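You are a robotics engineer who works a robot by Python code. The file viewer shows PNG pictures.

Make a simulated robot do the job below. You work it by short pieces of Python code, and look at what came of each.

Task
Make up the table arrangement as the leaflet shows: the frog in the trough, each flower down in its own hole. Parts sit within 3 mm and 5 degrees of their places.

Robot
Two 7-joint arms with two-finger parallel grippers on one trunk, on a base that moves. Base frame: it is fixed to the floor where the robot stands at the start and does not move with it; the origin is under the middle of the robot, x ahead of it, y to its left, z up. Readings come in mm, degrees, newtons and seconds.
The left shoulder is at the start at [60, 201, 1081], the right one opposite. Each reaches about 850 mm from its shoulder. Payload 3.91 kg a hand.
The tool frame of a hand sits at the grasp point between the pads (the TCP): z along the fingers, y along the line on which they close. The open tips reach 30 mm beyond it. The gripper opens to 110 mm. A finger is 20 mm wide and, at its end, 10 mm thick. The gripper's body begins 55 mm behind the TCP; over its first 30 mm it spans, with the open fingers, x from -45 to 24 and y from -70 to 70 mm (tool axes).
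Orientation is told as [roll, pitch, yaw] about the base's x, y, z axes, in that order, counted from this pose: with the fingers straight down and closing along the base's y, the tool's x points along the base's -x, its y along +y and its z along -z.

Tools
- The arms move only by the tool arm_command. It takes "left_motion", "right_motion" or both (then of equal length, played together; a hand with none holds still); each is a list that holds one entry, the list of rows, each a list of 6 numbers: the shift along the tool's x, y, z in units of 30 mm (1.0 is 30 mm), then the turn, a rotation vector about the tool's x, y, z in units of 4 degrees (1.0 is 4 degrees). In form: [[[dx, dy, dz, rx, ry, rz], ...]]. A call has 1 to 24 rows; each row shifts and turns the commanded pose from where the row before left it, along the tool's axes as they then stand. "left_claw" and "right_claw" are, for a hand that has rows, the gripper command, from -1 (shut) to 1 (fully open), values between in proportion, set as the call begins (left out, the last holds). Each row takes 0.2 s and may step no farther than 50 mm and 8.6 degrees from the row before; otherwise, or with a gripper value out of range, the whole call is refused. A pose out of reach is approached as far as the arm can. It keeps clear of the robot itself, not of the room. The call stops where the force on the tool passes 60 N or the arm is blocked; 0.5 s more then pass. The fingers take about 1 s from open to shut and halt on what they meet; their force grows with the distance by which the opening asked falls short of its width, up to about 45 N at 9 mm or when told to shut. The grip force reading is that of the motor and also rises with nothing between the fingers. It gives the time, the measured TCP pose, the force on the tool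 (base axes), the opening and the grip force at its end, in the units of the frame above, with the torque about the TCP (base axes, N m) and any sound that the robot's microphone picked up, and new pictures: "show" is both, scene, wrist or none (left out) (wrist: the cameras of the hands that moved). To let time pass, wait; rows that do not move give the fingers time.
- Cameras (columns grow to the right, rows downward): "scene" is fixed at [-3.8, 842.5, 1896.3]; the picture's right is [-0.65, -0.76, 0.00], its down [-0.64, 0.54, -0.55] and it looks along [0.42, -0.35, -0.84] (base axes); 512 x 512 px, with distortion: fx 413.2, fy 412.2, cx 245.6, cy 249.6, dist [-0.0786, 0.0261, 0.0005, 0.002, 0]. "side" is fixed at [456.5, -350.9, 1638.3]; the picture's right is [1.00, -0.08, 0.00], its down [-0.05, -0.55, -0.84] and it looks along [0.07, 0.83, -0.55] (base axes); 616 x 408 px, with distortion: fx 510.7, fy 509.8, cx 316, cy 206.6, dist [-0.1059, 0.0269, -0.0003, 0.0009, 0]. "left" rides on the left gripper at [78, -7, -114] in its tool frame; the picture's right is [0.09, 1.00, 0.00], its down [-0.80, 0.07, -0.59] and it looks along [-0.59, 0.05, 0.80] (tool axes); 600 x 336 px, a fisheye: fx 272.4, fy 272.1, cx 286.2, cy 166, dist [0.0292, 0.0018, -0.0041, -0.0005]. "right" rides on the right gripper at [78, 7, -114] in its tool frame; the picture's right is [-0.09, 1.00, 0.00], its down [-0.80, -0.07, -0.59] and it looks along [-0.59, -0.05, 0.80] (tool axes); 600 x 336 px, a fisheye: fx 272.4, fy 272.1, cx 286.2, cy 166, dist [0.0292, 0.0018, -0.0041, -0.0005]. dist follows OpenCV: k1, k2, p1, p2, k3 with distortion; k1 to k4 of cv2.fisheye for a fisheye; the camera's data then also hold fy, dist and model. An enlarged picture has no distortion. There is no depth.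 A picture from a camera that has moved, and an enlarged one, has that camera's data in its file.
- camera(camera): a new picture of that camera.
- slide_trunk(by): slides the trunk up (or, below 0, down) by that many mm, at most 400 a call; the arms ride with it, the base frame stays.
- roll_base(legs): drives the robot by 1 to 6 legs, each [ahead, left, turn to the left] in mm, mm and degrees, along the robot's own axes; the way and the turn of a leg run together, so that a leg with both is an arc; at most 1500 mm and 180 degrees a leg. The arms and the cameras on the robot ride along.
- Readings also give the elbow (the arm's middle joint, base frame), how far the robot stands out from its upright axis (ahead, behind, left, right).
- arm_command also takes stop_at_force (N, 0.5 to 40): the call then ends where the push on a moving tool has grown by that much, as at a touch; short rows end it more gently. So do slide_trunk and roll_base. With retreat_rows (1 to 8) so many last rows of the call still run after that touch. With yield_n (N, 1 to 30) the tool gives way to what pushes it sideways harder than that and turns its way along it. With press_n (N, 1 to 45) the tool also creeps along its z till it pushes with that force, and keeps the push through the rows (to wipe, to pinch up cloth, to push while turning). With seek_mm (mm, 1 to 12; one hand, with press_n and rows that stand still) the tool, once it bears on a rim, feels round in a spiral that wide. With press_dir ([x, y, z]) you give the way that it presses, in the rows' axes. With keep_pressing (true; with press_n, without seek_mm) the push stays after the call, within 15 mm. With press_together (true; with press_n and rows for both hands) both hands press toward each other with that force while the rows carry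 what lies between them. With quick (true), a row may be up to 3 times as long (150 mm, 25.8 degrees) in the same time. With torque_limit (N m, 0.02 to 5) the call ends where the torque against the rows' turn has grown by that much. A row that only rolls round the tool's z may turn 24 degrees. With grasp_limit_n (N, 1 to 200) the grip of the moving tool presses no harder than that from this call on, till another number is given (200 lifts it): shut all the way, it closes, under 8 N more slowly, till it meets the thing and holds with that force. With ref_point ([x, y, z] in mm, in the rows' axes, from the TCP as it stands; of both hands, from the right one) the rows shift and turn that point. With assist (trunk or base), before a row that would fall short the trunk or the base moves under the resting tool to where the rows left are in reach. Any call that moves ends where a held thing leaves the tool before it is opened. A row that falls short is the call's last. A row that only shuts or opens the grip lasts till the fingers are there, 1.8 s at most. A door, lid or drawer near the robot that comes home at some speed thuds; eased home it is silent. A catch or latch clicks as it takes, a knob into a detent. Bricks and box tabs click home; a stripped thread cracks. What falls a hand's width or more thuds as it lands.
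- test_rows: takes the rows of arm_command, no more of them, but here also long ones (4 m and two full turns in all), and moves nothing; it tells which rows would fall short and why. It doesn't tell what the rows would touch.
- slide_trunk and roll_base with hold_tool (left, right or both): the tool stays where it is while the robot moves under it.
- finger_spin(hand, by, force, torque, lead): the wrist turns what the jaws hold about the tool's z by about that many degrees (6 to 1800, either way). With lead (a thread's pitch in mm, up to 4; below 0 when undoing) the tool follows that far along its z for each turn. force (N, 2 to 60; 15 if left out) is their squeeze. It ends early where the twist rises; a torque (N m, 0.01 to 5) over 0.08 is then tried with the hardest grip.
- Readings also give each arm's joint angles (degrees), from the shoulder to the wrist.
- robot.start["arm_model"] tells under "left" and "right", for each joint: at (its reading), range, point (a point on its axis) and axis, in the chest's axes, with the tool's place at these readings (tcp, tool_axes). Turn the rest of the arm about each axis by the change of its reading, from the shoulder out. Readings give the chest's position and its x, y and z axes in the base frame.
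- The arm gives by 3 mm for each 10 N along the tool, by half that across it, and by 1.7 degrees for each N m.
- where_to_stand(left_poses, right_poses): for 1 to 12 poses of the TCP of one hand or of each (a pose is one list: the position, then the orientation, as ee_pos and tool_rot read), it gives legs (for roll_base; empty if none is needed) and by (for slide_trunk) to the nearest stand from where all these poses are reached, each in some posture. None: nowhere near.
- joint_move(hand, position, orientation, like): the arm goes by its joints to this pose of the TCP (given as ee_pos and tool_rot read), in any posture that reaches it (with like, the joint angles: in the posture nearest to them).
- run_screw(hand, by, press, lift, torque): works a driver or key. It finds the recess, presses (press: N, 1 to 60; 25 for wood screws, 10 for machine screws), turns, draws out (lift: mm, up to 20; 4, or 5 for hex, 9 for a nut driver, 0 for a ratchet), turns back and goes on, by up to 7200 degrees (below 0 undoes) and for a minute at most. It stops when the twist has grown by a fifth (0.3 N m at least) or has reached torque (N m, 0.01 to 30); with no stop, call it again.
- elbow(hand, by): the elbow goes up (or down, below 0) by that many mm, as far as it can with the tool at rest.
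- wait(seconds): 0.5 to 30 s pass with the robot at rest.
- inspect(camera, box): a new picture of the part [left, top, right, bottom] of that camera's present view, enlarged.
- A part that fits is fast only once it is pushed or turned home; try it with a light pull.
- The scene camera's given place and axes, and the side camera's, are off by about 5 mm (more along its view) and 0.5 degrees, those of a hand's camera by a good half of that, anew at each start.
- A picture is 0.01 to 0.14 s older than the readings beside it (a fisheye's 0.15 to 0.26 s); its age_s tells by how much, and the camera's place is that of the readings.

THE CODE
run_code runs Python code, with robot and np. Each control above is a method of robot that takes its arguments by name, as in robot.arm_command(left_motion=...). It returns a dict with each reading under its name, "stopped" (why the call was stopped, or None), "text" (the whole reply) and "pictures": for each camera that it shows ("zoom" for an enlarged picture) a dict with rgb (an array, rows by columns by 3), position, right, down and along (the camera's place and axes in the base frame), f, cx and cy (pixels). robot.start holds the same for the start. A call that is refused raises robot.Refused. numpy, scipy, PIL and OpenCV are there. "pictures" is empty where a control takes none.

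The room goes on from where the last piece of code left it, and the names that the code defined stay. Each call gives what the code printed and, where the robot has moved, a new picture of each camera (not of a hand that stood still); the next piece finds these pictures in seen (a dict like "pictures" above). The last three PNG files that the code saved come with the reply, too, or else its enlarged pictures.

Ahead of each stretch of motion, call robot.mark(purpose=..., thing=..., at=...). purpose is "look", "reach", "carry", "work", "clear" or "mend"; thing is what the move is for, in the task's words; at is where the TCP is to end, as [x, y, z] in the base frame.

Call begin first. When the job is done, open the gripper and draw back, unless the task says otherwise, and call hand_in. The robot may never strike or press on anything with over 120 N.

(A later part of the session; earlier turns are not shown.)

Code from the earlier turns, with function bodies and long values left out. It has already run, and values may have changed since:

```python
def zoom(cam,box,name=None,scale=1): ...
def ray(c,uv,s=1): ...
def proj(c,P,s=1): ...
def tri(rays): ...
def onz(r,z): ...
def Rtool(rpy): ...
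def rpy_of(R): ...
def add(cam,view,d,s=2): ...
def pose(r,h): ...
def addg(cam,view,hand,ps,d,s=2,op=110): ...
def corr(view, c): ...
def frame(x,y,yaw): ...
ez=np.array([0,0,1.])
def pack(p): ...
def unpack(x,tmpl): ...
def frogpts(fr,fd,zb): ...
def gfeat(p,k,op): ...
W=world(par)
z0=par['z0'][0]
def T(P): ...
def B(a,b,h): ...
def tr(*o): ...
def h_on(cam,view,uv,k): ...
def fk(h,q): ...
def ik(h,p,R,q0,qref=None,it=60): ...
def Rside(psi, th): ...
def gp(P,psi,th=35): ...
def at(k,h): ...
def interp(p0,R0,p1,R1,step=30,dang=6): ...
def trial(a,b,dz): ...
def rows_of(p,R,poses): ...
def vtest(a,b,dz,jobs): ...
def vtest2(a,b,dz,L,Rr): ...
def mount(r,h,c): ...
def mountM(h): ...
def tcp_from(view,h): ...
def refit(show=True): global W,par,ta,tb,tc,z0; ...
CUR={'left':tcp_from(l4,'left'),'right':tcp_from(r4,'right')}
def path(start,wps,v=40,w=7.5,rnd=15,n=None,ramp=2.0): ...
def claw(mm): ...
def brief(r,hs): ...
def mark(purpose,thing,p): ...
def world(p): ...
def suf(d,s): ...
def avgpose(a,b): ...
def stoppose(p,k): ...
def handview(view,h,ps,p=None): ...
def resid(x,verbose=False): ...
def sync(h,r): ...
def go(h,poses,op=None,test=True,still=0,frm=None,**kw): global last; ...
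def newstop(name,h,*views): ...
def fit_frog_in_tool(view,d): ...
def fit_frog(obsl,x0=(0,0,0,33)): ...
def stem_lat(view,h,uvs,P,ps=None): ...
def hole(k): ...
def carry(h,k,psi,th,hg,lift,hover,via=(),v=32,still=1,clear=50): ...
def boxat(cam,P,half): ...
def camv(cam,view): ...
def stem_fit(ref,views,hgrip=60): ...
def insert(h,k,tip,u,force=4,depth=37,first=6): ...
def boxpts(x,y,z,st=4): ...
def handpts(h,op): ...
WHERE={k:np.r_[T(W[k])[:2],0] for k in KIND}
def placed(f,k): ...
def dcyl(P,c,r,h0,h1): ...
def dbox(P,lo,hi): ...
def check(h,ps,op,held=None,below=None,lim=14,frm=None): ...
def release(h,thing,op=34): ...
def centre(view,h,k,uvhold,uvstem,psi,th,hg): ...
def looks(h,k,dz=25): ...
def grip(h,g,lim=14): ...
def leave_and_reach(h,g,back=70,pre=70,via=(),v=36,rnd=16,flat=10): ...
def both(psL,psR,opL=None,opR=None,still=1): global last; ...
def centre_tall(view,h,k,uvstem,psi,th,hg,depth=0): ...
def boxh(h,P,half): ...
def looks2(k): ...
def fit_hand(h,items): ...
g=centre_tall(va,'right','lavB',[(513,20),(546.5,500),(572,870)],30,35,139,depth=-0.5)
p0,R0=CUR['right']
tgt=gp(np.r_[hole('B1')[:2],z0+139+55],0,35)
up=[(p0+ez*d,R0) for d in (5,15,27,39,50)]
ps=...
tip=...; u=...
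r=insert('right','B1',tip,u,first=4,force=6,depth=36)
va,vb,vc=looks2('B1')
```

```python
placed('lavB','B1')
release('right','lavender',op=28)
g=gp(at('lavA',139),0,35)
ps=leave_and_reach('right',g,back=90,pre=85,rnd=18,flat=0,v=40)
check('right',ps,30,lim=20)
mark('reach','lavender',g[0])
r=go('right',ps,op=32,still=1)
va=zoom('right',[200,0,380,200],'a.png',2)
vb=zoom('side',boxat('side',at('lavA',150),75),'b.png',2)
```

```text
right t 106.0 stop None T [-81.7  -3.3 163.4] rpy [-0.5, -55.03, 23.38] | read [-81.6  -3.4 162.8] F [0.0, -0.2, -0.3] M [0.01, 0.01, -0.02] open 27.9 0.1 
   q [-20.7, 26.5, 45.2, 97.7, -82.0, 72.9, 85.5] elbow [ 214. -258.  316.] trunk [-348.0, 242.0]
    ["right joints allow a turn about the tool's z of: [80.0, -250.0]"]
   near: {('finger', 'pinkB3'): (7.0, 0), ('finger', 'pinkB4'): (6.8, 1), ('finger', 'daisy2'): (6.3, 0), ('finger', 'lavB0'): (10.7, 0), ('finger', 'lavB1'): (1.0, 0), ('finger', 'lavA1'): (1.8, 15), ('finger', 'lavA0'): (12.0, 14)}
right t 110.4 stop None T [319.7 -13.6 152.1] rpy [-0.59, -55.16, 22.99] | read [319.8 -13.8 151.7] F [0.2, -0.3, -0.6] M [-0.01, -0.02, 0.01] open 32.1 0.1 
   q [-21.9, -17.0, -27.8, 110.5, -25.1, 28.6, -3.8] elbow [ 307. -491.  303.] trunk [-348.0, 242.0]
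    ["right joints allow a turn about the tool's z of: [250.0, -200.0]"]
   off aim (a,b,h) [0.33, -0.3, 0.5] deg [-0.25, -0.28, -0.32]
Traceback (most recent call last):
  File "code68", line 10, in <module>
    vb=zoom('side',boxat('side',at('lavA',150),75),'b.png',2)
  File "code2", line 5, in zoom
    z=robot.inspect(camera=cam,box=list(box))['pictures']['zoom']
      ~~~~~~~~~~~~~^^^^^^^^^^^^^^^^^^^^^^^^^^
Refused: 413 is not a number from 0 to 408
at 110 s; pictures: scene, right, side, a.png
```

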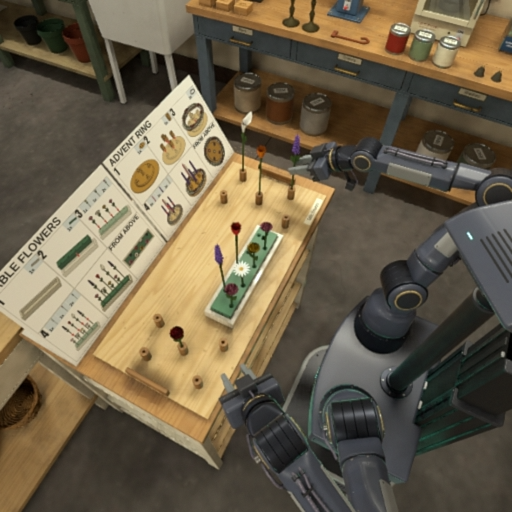

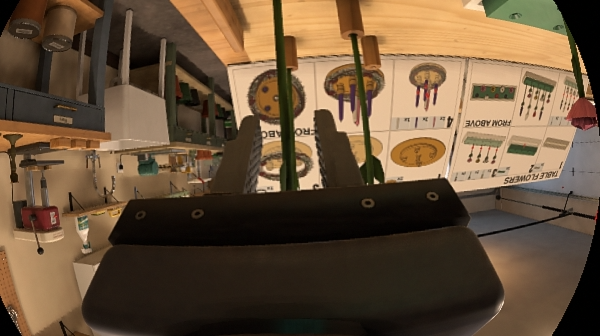

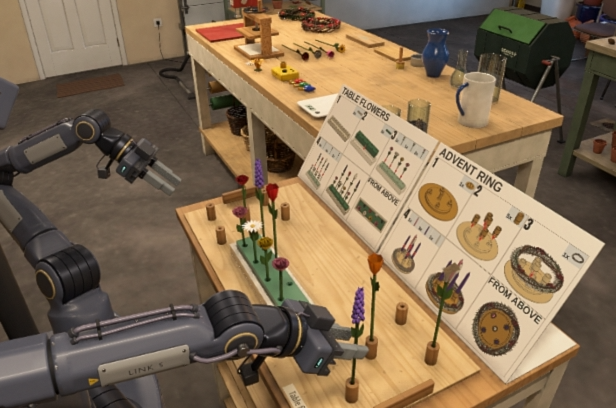

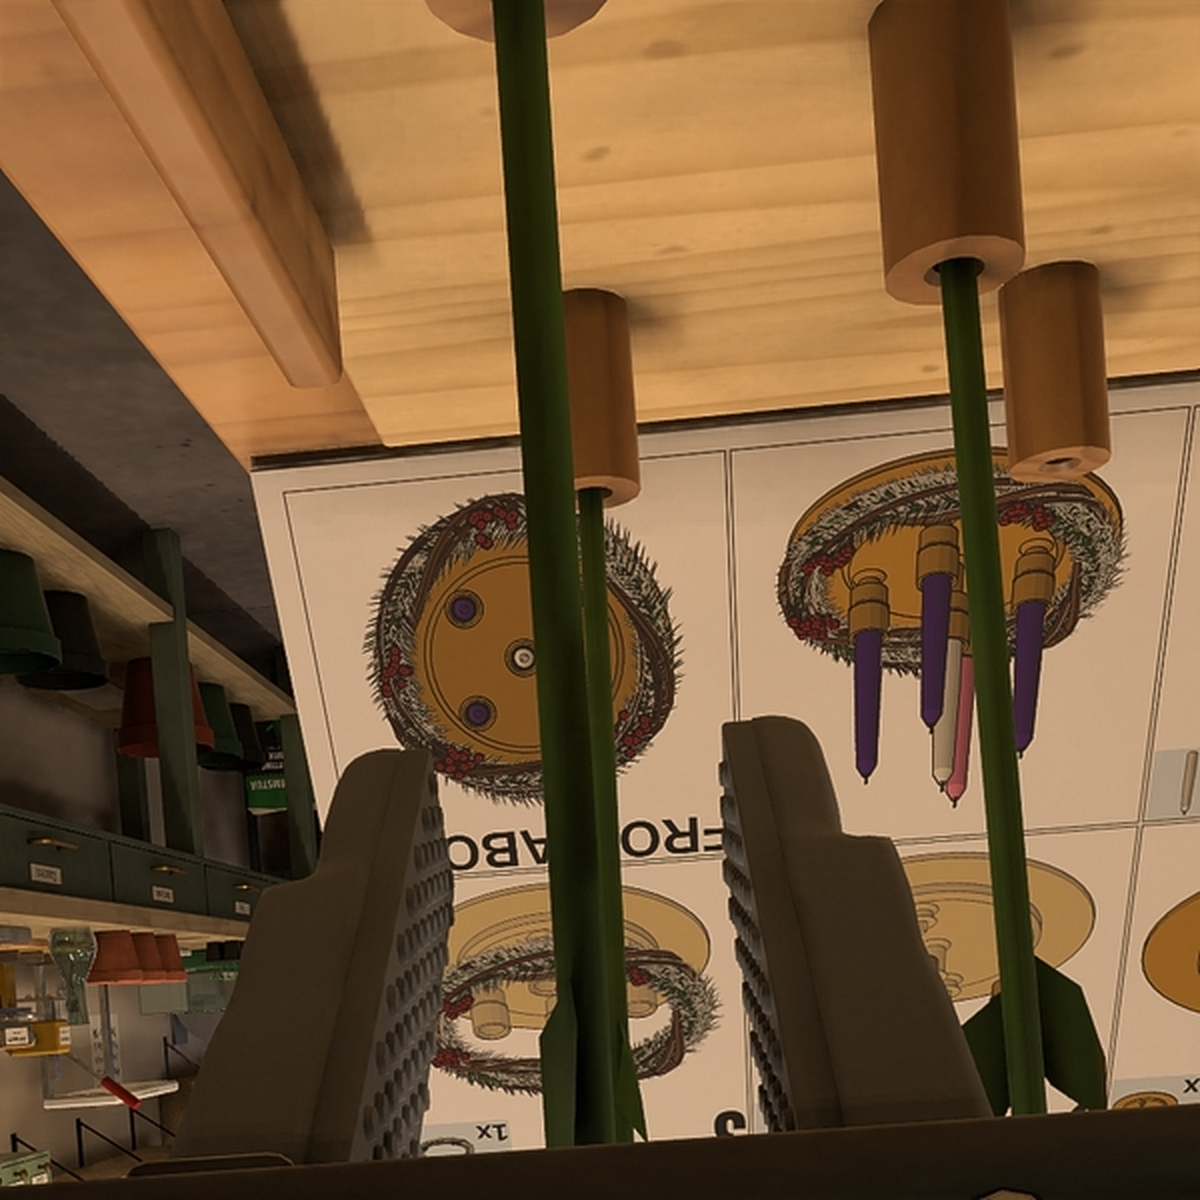

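```python
g=centre_tall(va,'right','lavA',[(520,20),(549,480),(574,850)],0,35,139.5,depth=1.5)
r=go('right',[g],op=0,still=8,grasp_limit_n=14)
for _ in range(2):
    if r['right_grasp_force']>8: break
    r=go('right',[],op=0,still=1)
assert 3<r['right_opening']<8 and r['right_grasp_force']>8
mark('carry','lavender',gp(np.r_[hole('B4')[:2],z0+150],0,35)[0])
ps=carry('right','B4',0,35,139.5,66,55,v=30)
check('right',ps,5,held='lavA',below=139.5,lim=30)
r=go('right',ps,still=2)
va,vb,vc=looks2('B4')
```

```text
lateral [0.06, -0.59, -0.94] at [48.0, 99.0, 140.0] correction [0.26, 1.79, 0.0]
right t 112.6 stop None T [320.  -11.3 151.8] rpy [0.17, -55.0, 23.09] | read [321.4 -11.2 152.1] F [0.8, 0.2, 0.2] M [-0.02, -0.1, 0.01] open 4.6 37.9 
   q [-23.0, -16.7, -29.1, 110.1, -23.7, 28.6, -5.3] elbow [ 309. -490.  305.] trunk [-348.0, 242.0]
    ["right joints allow a turn about the tool's z of: [250.0, -200.0]"]
   off aim (a,b,h) [0.02, 0.43, -0.3] deg [0.09, 0.04, 0.4]
14 [[320.0, -11.0, 157.0], [320.0, -11.0, 167.0], [320.0, -11.0, 179.0], [320.0, -11.0, 191.0], [320.0, -11.0, 202.0], [314.0, -11.0, 214.0], [288.0, -10.0, 218.0], [260.0, -8.0, 218.0], [233.0, -7.0, 218.0], [206.0, -5.0, 218.0], [179.0, -4.0, 218.0], [151.0, -3.0, 218.0], [124.0, -1.0, 216.0], [115.0, -1.0, 207.0]]
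   near: {('held', 'frog'): (12.0, 13), ('held', 'pinkA3'): (22.5, 13), ('held', 'pinkA1'): (27.5, 13), ('held', 'pinkA2'): (29.5, 13), ('held', 'pinkA4'): (28.4, 13), ('held', 'trough'): (26.5, 13)}
right t 116.5 stop None T [113.   -0.1 206.7] rpy [0.03, -54.89, 22.52] | read [113.1  -0.9 206.6] F [-0.4, 0.3, -0.4] M [-0.01, 0.0, -0.03] open 5.1 15.3 
   q [-21.4, -4.7, 11.1, 105.9, -54.8, 47.3, 50.0] elbow [ 287. -428.  327.] trunk [-348.0, 242.0]
    ["right joints allow a turn about the tool's z of: [120.0, -220.0]"]
   off aim (a,b,h) [-1.49, 0.65, -0.39] deg [-0.03, 0.11, -0.28]
left [707.6 298. ]
side [625.5 676.6]
scene [509.1 721.5]
at 117 s; pictures: scene, right, side, a.png, b.png, c.png
```

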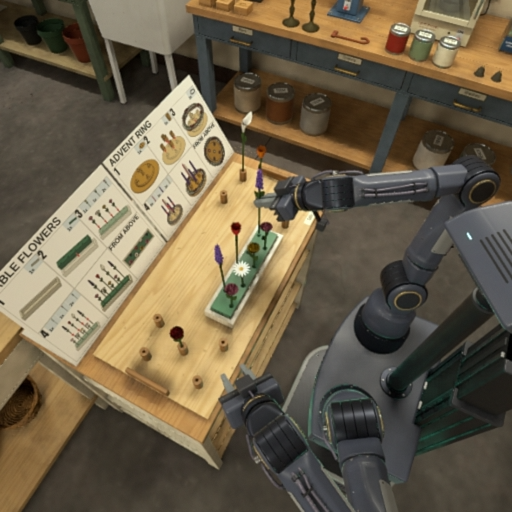

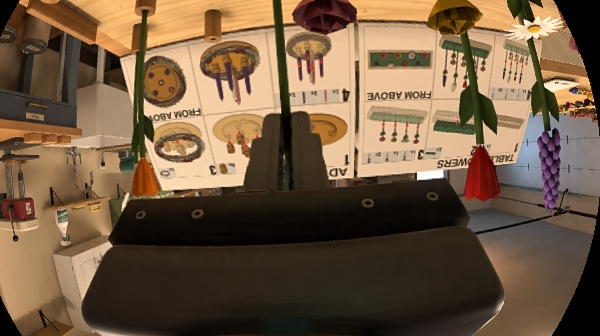

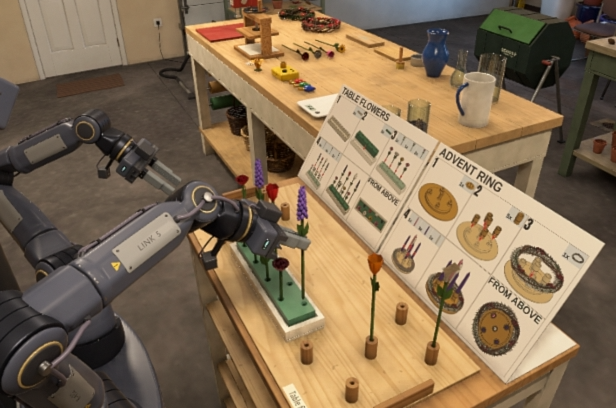

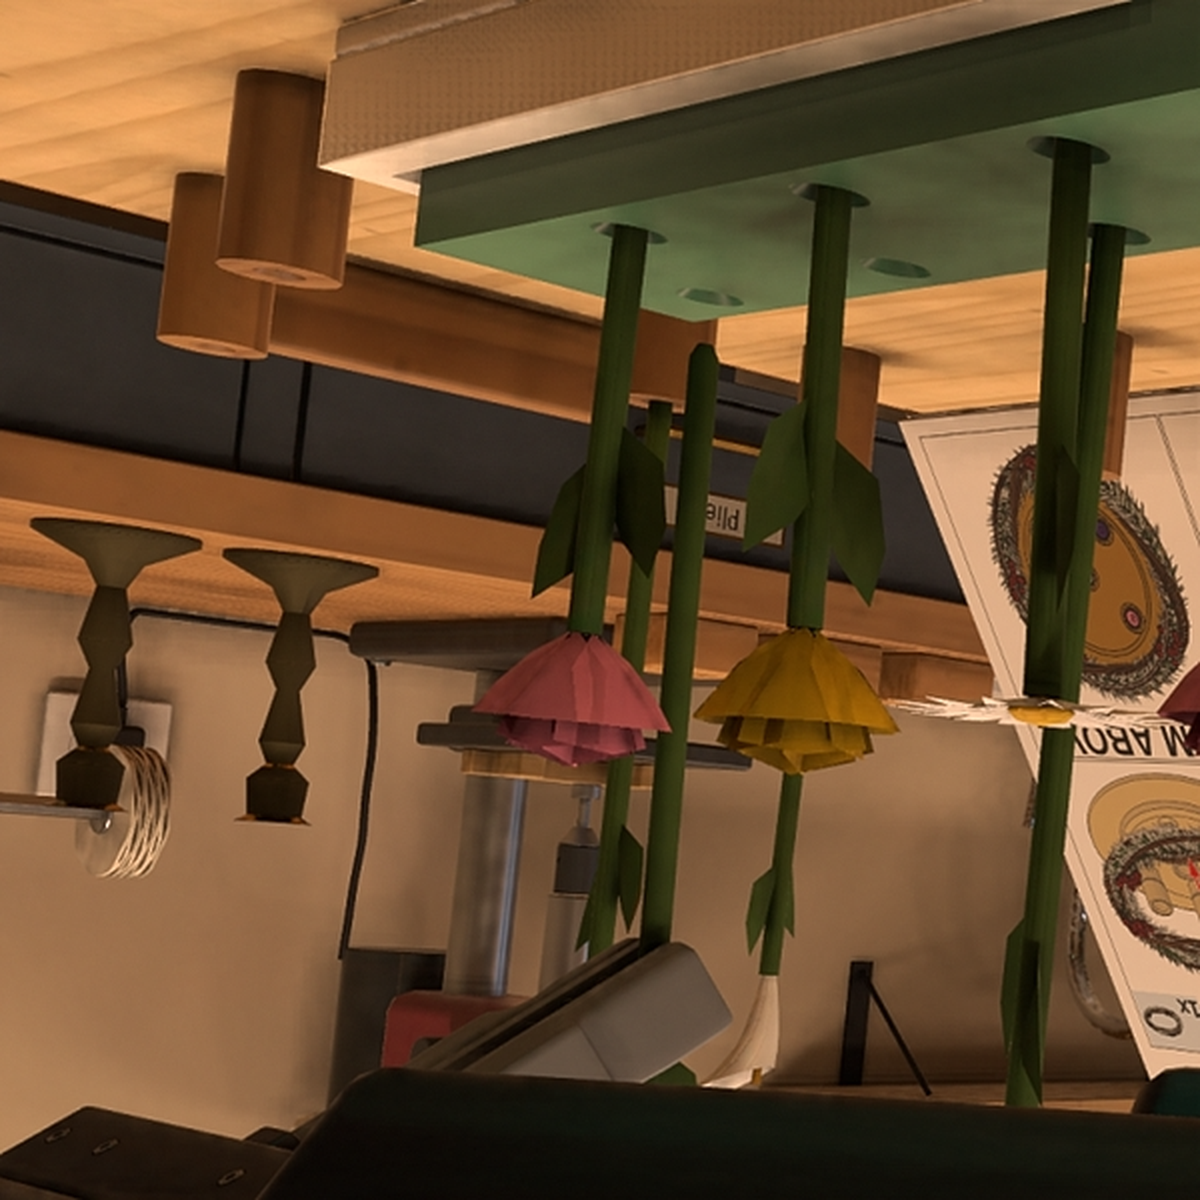

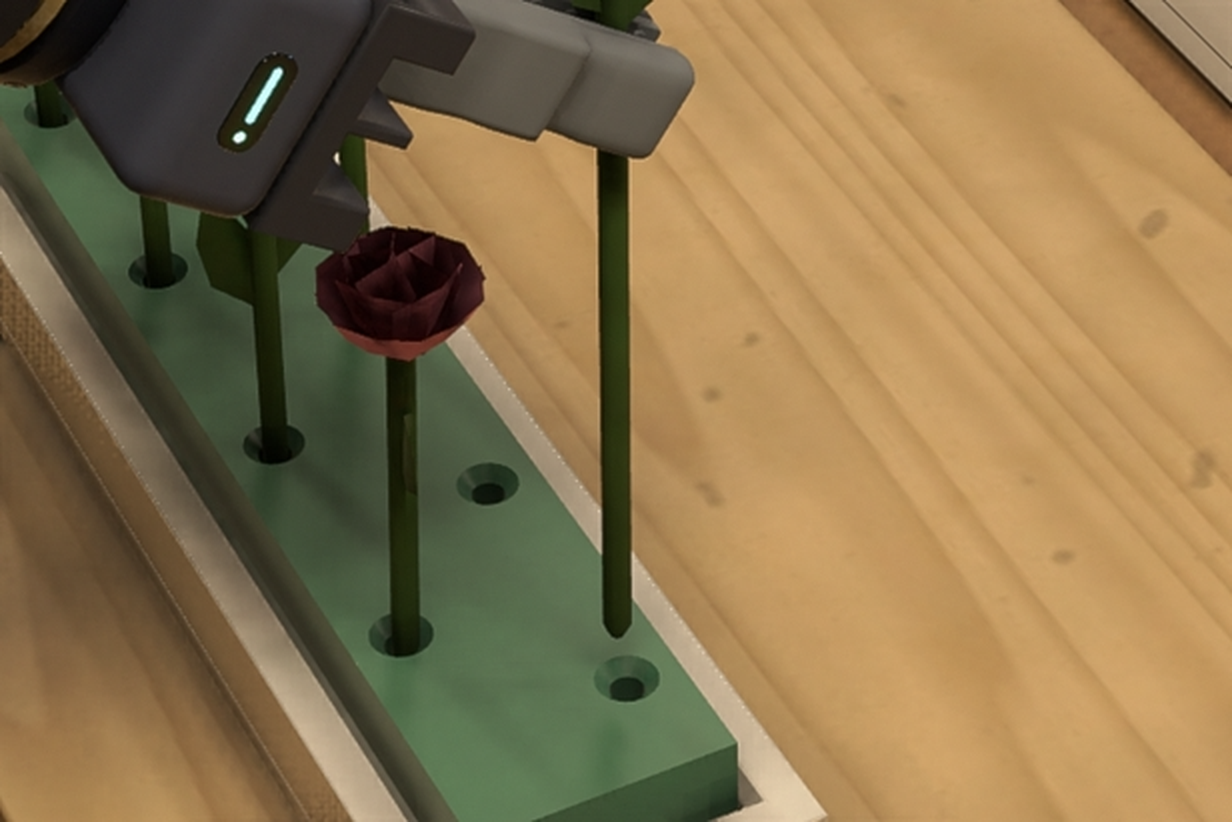

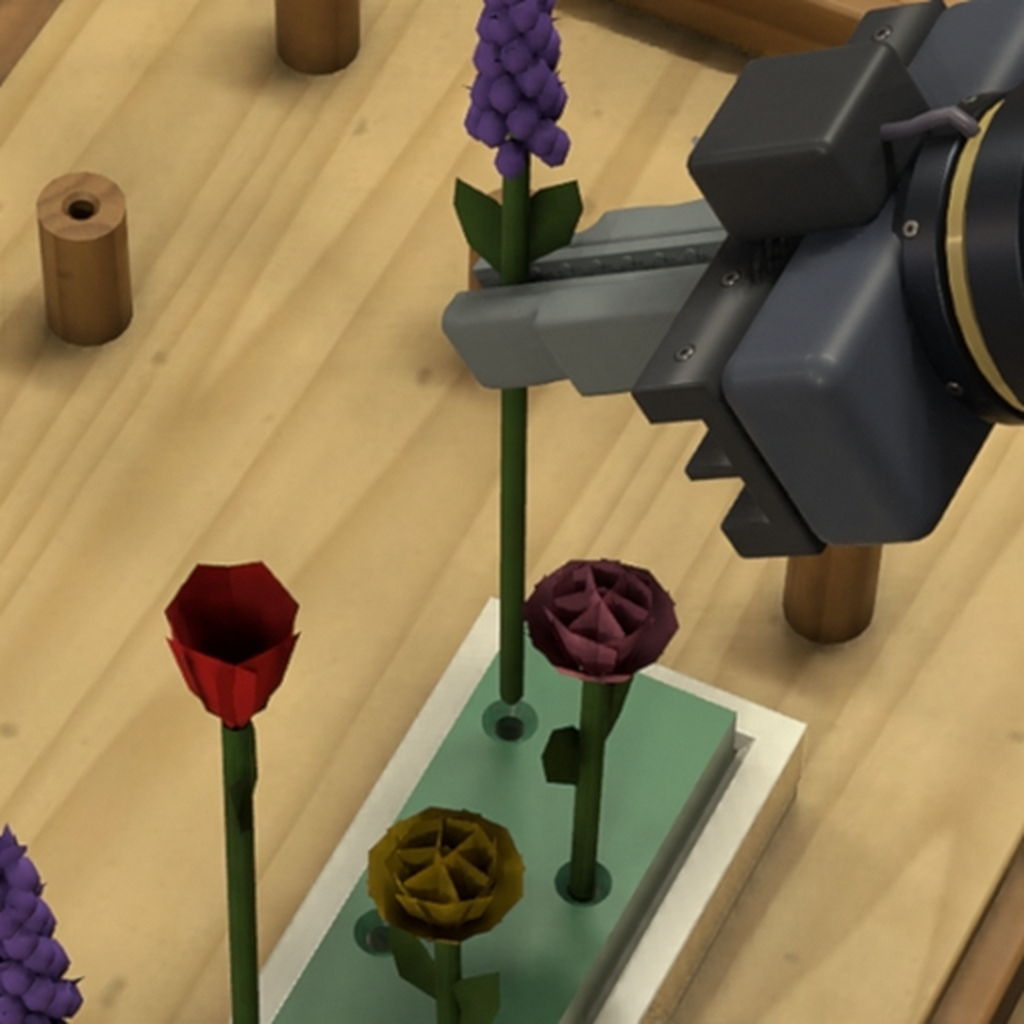

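```python
tip,u=stem_fit(hole('B4'),[('left',va,(710,297),[(702,380),(657.5,920)],(704,343)),('side',vb,(626,678),[(617,600),(613.5,180)],(617,634)),('scene',vc,(510,720),[(516,190),(514,400),(511,680)],None)])
assert np.linalg.norm((tip-hole('B4'))[:2])<7 and u[2]>0.997
r=insert('right','B4',tip,u,first=4,force=6,depth=36)
vb=zoom('side',boxat('side',hole('B4')+ez*70,42),'b.png',2)
vc=zoom('scene',boxat('scene',at('calla',215),22),'c.png',2)
vd=zoom('side',boxat('side',at('calla',215),28),'a.png',2)
```

```text
shift left [-0.21, -0.37, 0.3]
  shift side [-0.08, 0.2, 0.2]
  shift scene [-0.08, 0.35, -0.21]
tip off (a,b,h) [-1.72, -0.91, 10.61] lean (a,b) deg [-0.13, 0.89] res [-0.08, 0.03, 0.03, 0.07, -0.11, -0.03, 0.0, 0.11, 0.0, 0.01, -0.02, -0.01, 0.09]
right t 119.6 stop stopped in row 12 (right hand): the force on the tool changed by as much as was asked; the commanded pose now lies on the row's line, as far along as the tool got T [115.6  -1.1 164.1] rpy [0.56, -55.81, 21.99] | read [116.   -0.9 164. ] F [0.8, -0.1, 1.7] M [-0.01, -0.1, -0.04] open 5.1 15.1 
   q [-19.4, -4.9, 10.4, 114.1, -62.1, 40.1, 58.8] elbow [ 288. -426.  324.] trunk [-347.0, 243.0]
    ["right joints allow a turn about the tool's z of: [110.0, -230.0]", "stopped in row 12 (right hand): the force on the tool changed by as much as was asked; the commanded pose now lies on the row's line, as far along as the tool got"]
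   off aim (a,b,h) [0.5, 0.47, 4.23] deg [0.16, 0.03, -0.09]
   tip now rel. hole [0.1, 0.6, -31.8]
at 120 s; pictures: scene, right, side, b.png, c.png, a.png
```

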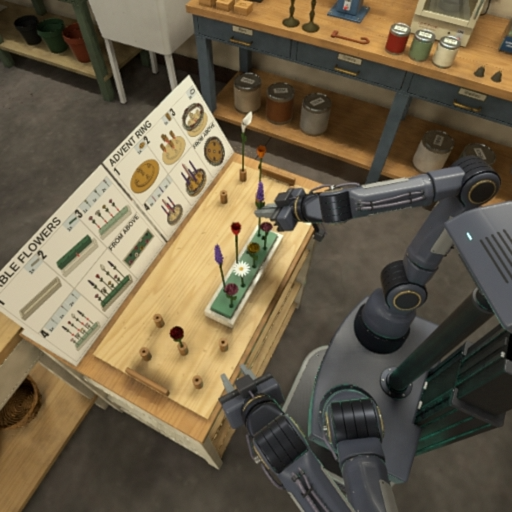

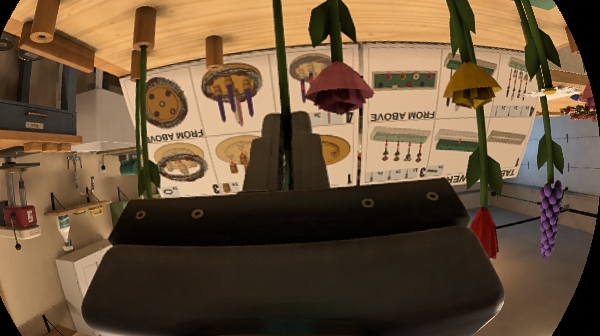

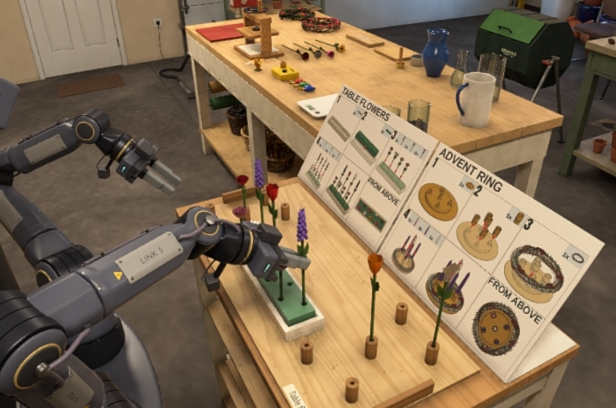

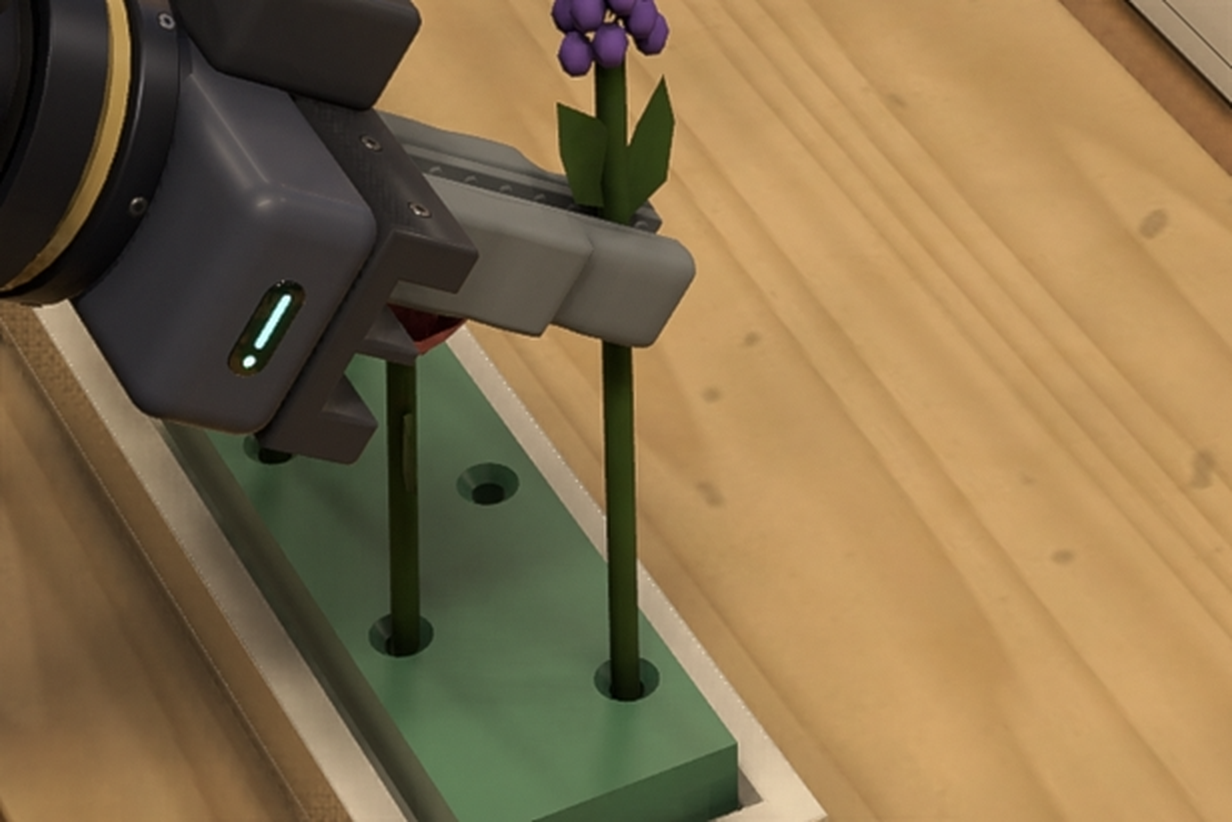

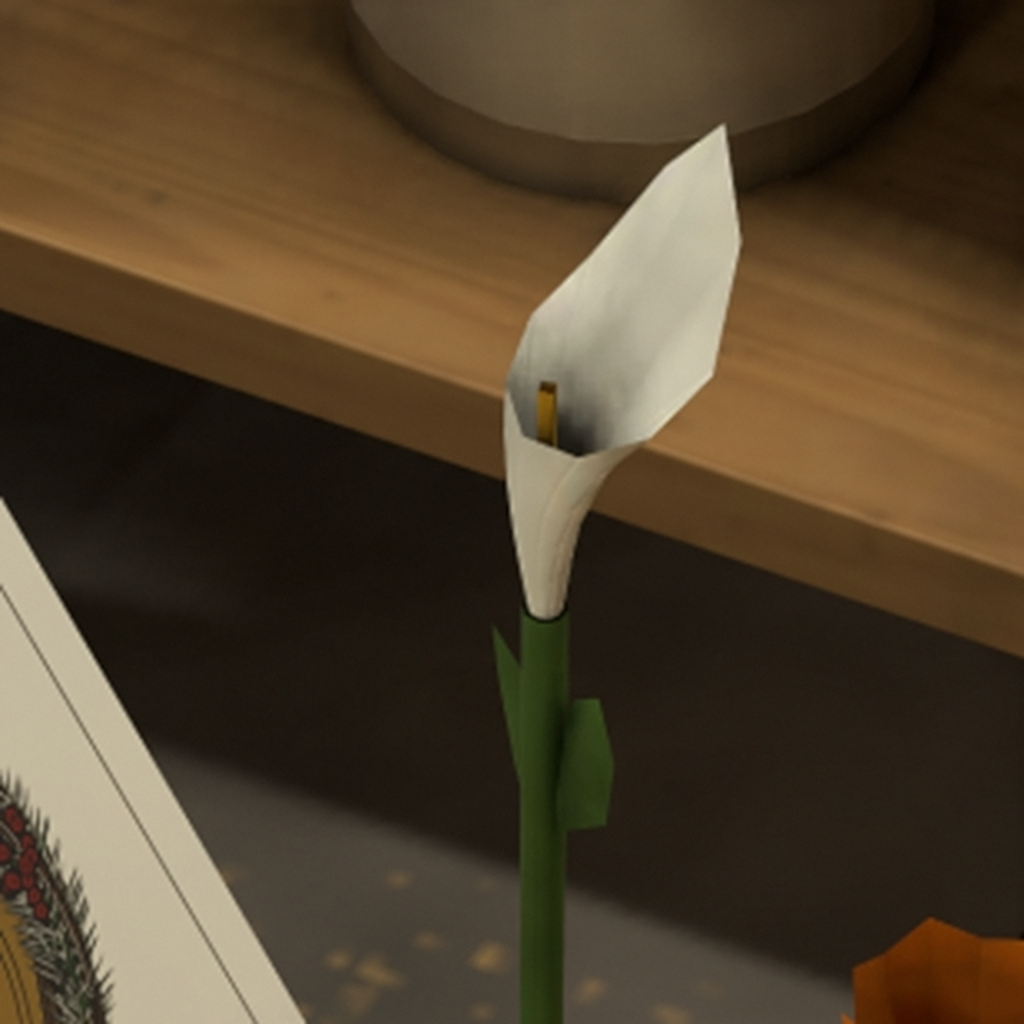

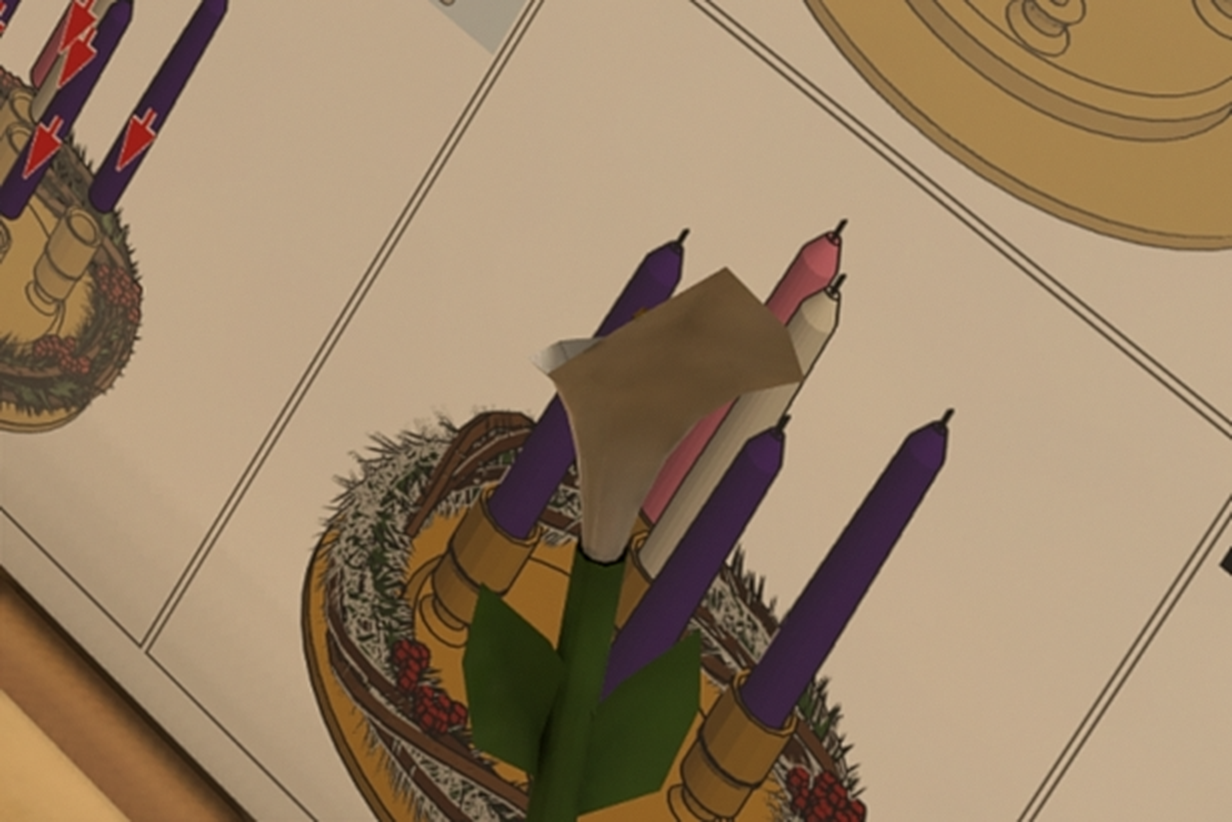

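```python
placed('lavA','B4')
g=gp(at('calla',141),-20,35)
ps=leave_and_reach('right',g,back=90,pre=130,via=[gp(B(305,-30,215),-10,35)],rnd=20,flat=0,v=40)
print(len(ps),[T(p).round().tolist() for p,R in ps]);check('right',ps,32,lim=25)
release('right','lavender',op=28)
ps=leave_and_reach('right',g,back=90,pre=130,via=[gp(B(305,-30,215),-10,35)],rnd=20,flat=0,v=40)
mark('reach','calla',g[0])
r=go('right',ps,op=32,still=1)
va=zoom('right',[200,0,380,200],'a.png',2)
vb=zoom('side',[225,150,335,320],'b.png',2)
vc=zoom('scene',[195,170,305,330],'c.png',2)
```

```text
15 [[116.0, -14.0, 173.0], [116.0, -39.0, 190.0], [124.0, -68.0, 211.0], [160.0, -69.0, 218.0], [198.0, -64.0, 220.0], [235.0, -58.0, 223.0], [273.0, -53.0, 225.0], [308.0, -39.0, 227.0], [329.0, -8.0, 228.0], [346.0, 26.0, 228.0], [356.0, 62.0, 222.0], [349.0, 93.0, 202.0], [338.0, 122.0, 180.0], [330.0, 146.0, 162.0], [326.0, 157.0, 154.0]]
   near: {('finger', 'pinkA2'): (21.6, 0), ('finger', 'pinkA3'): (7.7, 0), ('finger', 'pinkA4'): (7.0, 0), ('finger', 'lavA0'): (11.8, 0), ('finger', 'lavA1'): (1.0, 0), ('finger', 'lavA2'): (19.2, 1), ('finger', 'calla1'): (1.8, 14), ('finger', 'calla0'): (13.0, 13), ('body', 'orange2'): (22.4, 14), ('body', 'calla3'): (14.4, 14)}
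right t 120.5 stop None T [115.2  -1.6 163.1] rpy [0.47, -55.75, 22.02] | read [115.3  -1.6 162.5] F [-0.1, -0.4, 0.0] M [-0.02, 0.03, -0.03] open 28.1 0.1 
   q [-19.4, -4.9, 10.4, 114.2, -62.2, 40.2, 59.0] elbow [ 288. -426.  324.] trunk [-347.0, 243.0]
    ["right joints allow a turn about the tool's z of: [110.0, -230.0]"]
right t 125.1 stop None T [326.7 158.4 154.2] rpy [0.06, -55.08, 42.86] | read [327.8 157.8 154.2] F [0.4, 0.2, 0.1] M [0.02, -0.01, -0.02] open 32.1 0.1 
   q [-123.1, -29.2, -114.3, 72.0, -24.7, 43.9, -26.9] elbow [ 395. -311.  241.] trunk [-347.0, 243.0]
    ["right joints allow a turn about the tool's z of: [200.0, -160.0]"]
   off aim (a,b,h) [1.22, 1.04, 0.6] deg [0.08, -0.03, 0.08]
at 125 s; pictures: scene, right, side, a.png, b.png, c.png
```

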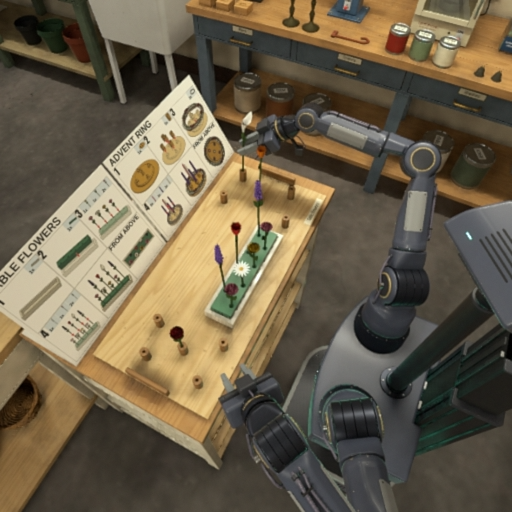

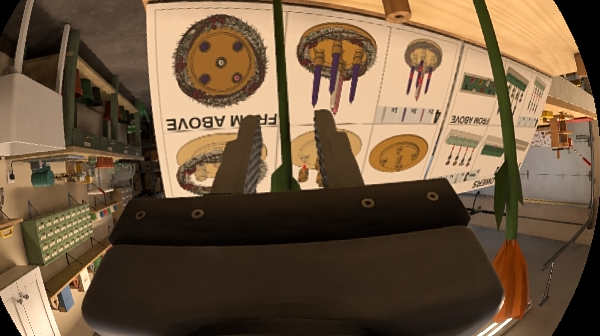

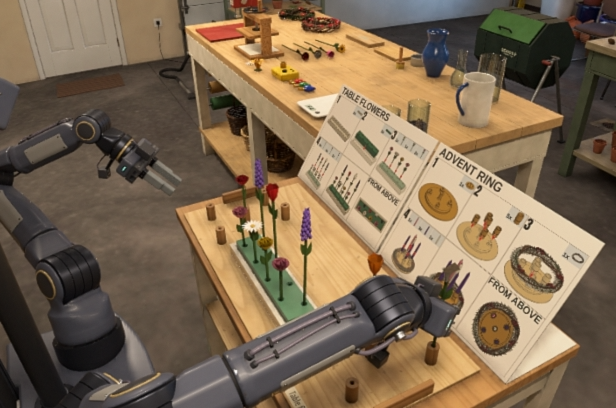

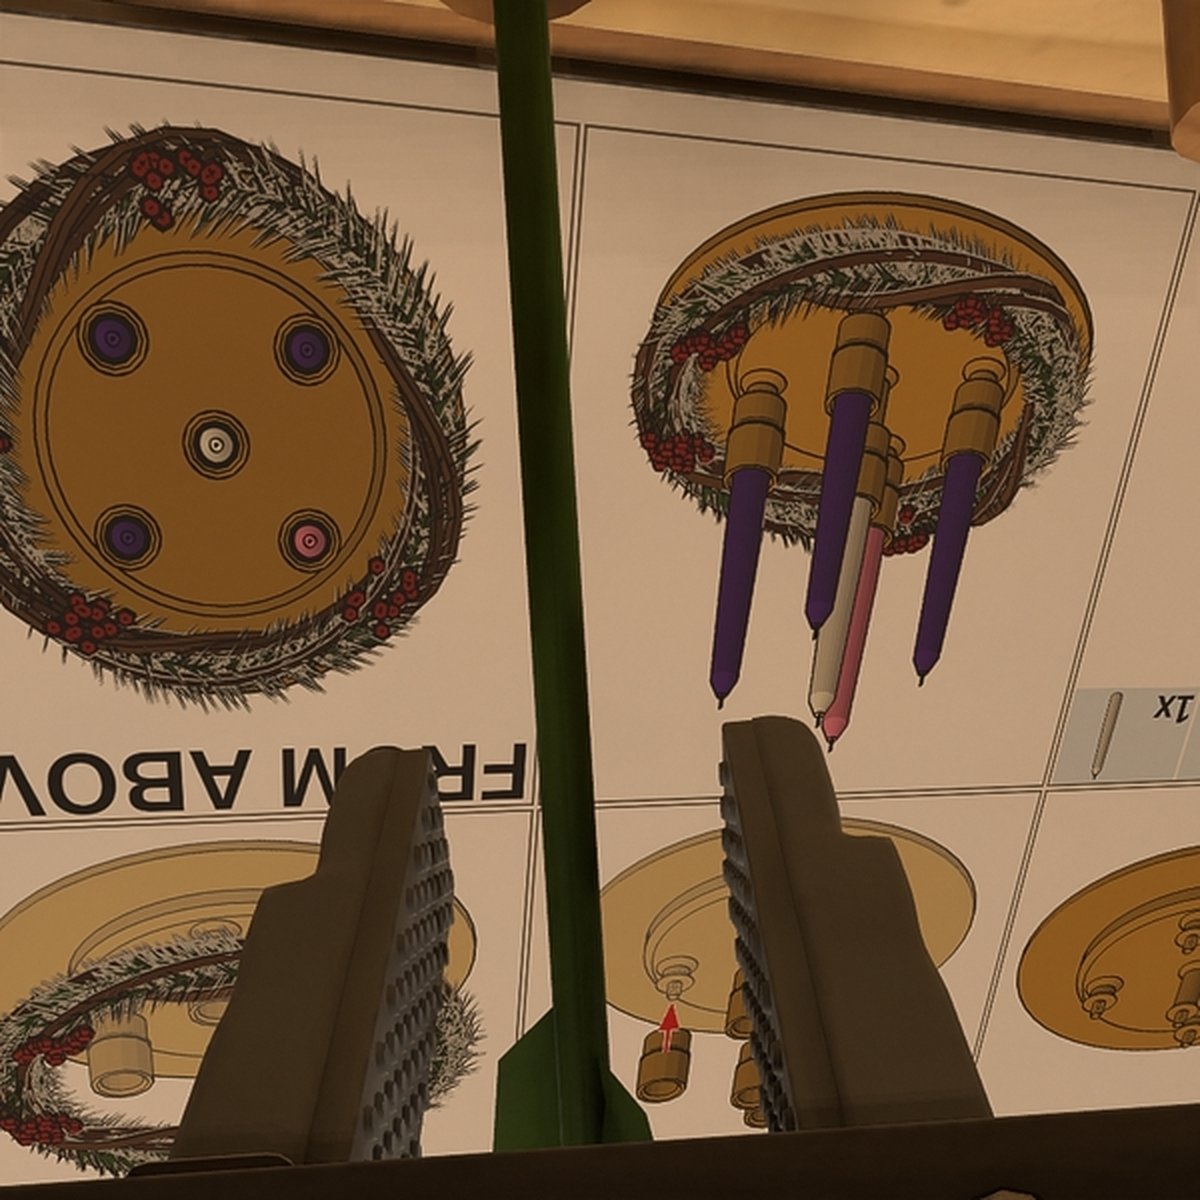

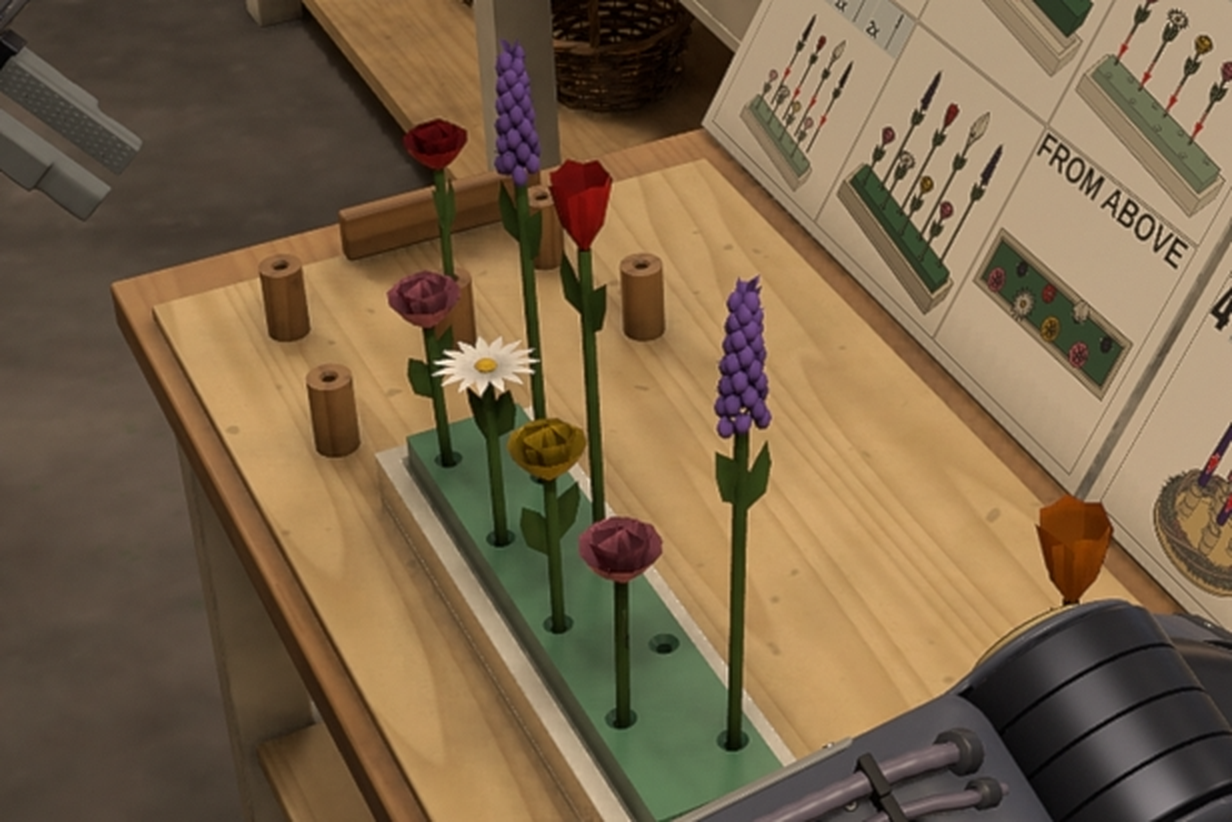

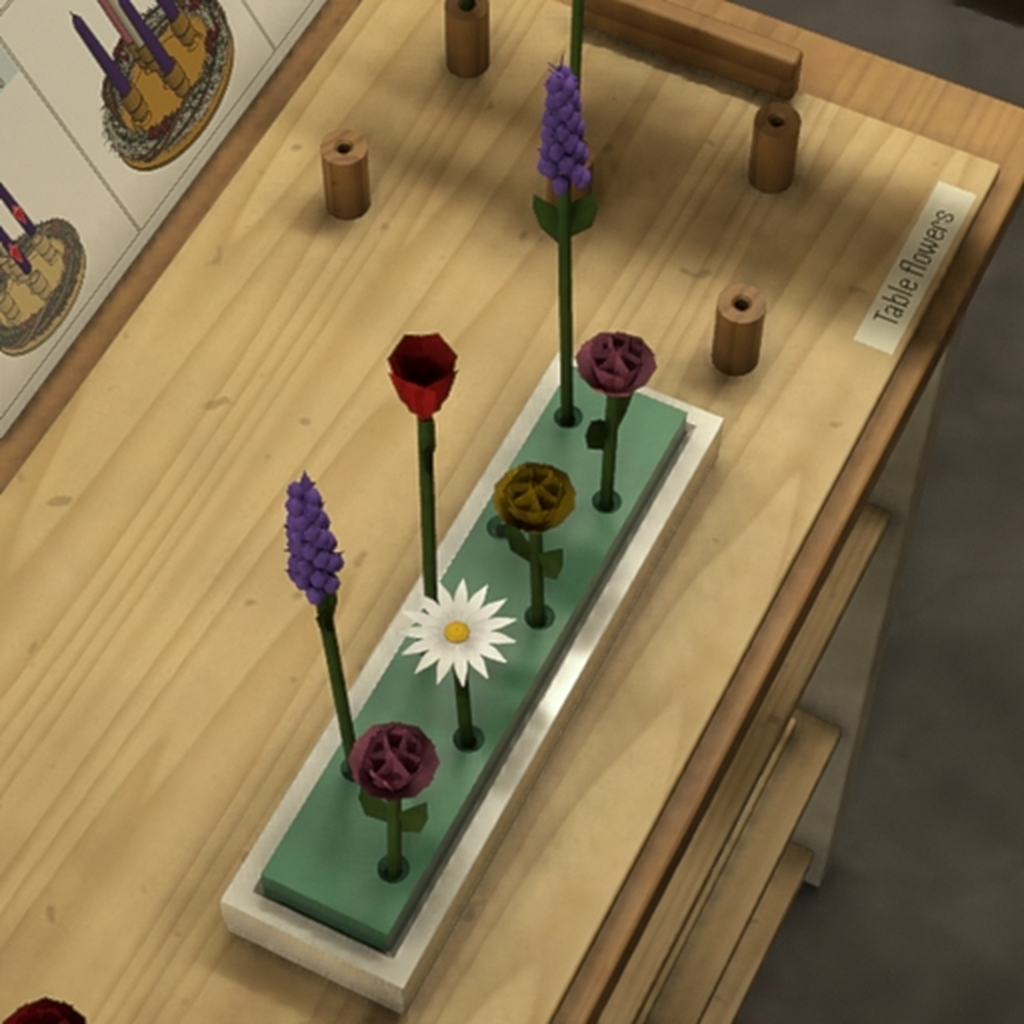

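```python
for f_,k,a_,b_ in (('redtul','B2',(585,250),(426,418)),('lavA','B4',(748,280),(562,65)),('lavB','B1',(511,43),(304,474))):
    P,e=tr(('side',vb,a_),('scene',vc,b_));d=T(P)-T(hole(k));print(f_,d,e,'lean',np.degrees(np.arctan2(np.hypot(*d[:2]),d[2])).round(1));WHERE[f_][:2]=T(P)[:2]
g=centre_tall(va,'right','calla',[(522,20),(551.5,500),(576.5,950)],-20,35,143,depth=-1.3)
r=go('right',[g],op=0,still=8,grasp_limit_n=14)
for _ in range(2):
    if r['right_grasp_force']>8: break
    r=go('right',[],op=0,still=1)
assert 3<r['right_opening']<8 and r['right_grasp_force']>8
mark('carry','calla',gp(np.r_[hole('B3')[:2],z0+154],0,35)[0])
p0,R0=CUR['right'];tgt=gp(np.r_[hole('B3')[:2],z0+143+55],0,35)
up=[(p0+ez*d,R0) for d in (5,15,27,39,50)]
ps=up+path(up[-1],[(p0+ez*135,R0),gp(B(230,140,312),-14,35),gp(B(70,70,318),-3,35),(tgt[0]+ez*95,tgt[1]),tgt],v=34,w=6,rnd=16)
print(len(ps),[T(p).round().tolist() for p,R in ps])
check('right',ps,5,held='calla',below=143,lim=32)
print(robot.test_rows(right_motion=[rows_of(*CUR['right'],ps)])['text'])
```

```text
redtul [  2.9  -0.5 163.8] [0.4 0.4] lean 1.0
lavA [  2.6   9.1 222.4] [0.3 0.3] lean 2.4
lavB [ -7.3   3.3 223.7] [0.8 0.8] lean 2.1
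   lateral [0.31, -0.45, -1.47] at [51.0, 103.0, 153.0] correction [0.69, -1.73, 1.39]
right t 127.4 stop None T [328.  157.8 155.1] rpy [0.41, -54.58, 42.71] | read [328.5 157.4 156. ] F [0.4, -0.3, 0.2] M [0.0, -0.02, -0.04] open 4.3 38.7 
   q [-123.0, -29.1, -114.2, 71.7, -24.7, 44.7, -26.8] elbow [ 395. -313.  242.] trunk [-347.0, 243.0]
    ["right joints allow a turn about the tool's z of: [200.0, -160.0]"]
   off aim (a,b,h) [0.58, 1.19, -0.49] deg [-0.12, 0.47, 0.21]
22 [[328.0, 158.0, 160.0], [328.0, 158.0, 170.0], [328.0, 158.0, 182.0], [328.0, 158.0, 194.0], [328.0, 158.0, 205.0], [328.0, 158.0, 221.0], [328.0, 158.0, 253.0], [323.0, 156.0, 284.0], [299.0, 147.0, 301.0], [270.0, 136.0, 311.0], [242.0, 125.0, 321.0], [213.0, 113.0, 325.0], [184.0, 101.0, 326.0], [154.0, 88.0, 328.0], [125.0, 75.0, 329.0], [96.0, 63.0, 330.0], [70.0, 44.0, 326.0], [57.0, 18.0, 314.0], [49.0, 1.0, 290.0], [49.0, -1.0, 258.0], [49.0, -1.0, 227.0], [49.0, -1.0, 211.0]]
   near: {('body', 'orange1'): (28.2, 0), ('body', 'orange2'): (25.2, 4), ('held', 'pinkA3'): (28.0, 21), ('held', 'yellow3'): (26.6, 21), ('finger', 'redtul2'): (27.8, 21), ('held', 'redtul2'): (30.8, 21), ('held', 'yellow1'): (31.9, 21), ('held', 'frog'): (12.0, 21), ('held', 'lavA2'): (29.0, 21), ('held', 'trough'): (26.5, 21)}
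right hand would fall short: row 8, 9, 11, 13, 15, 16 (row 8: joint 1 at its end (1 is at the shoulder); short by 31.0 mm and 0.0 degrees; another posture of the arm reaches the last pose; with assist the robot looks for a place from which the rows are in reach)
at 127 s; pictures: scene, right, side
```

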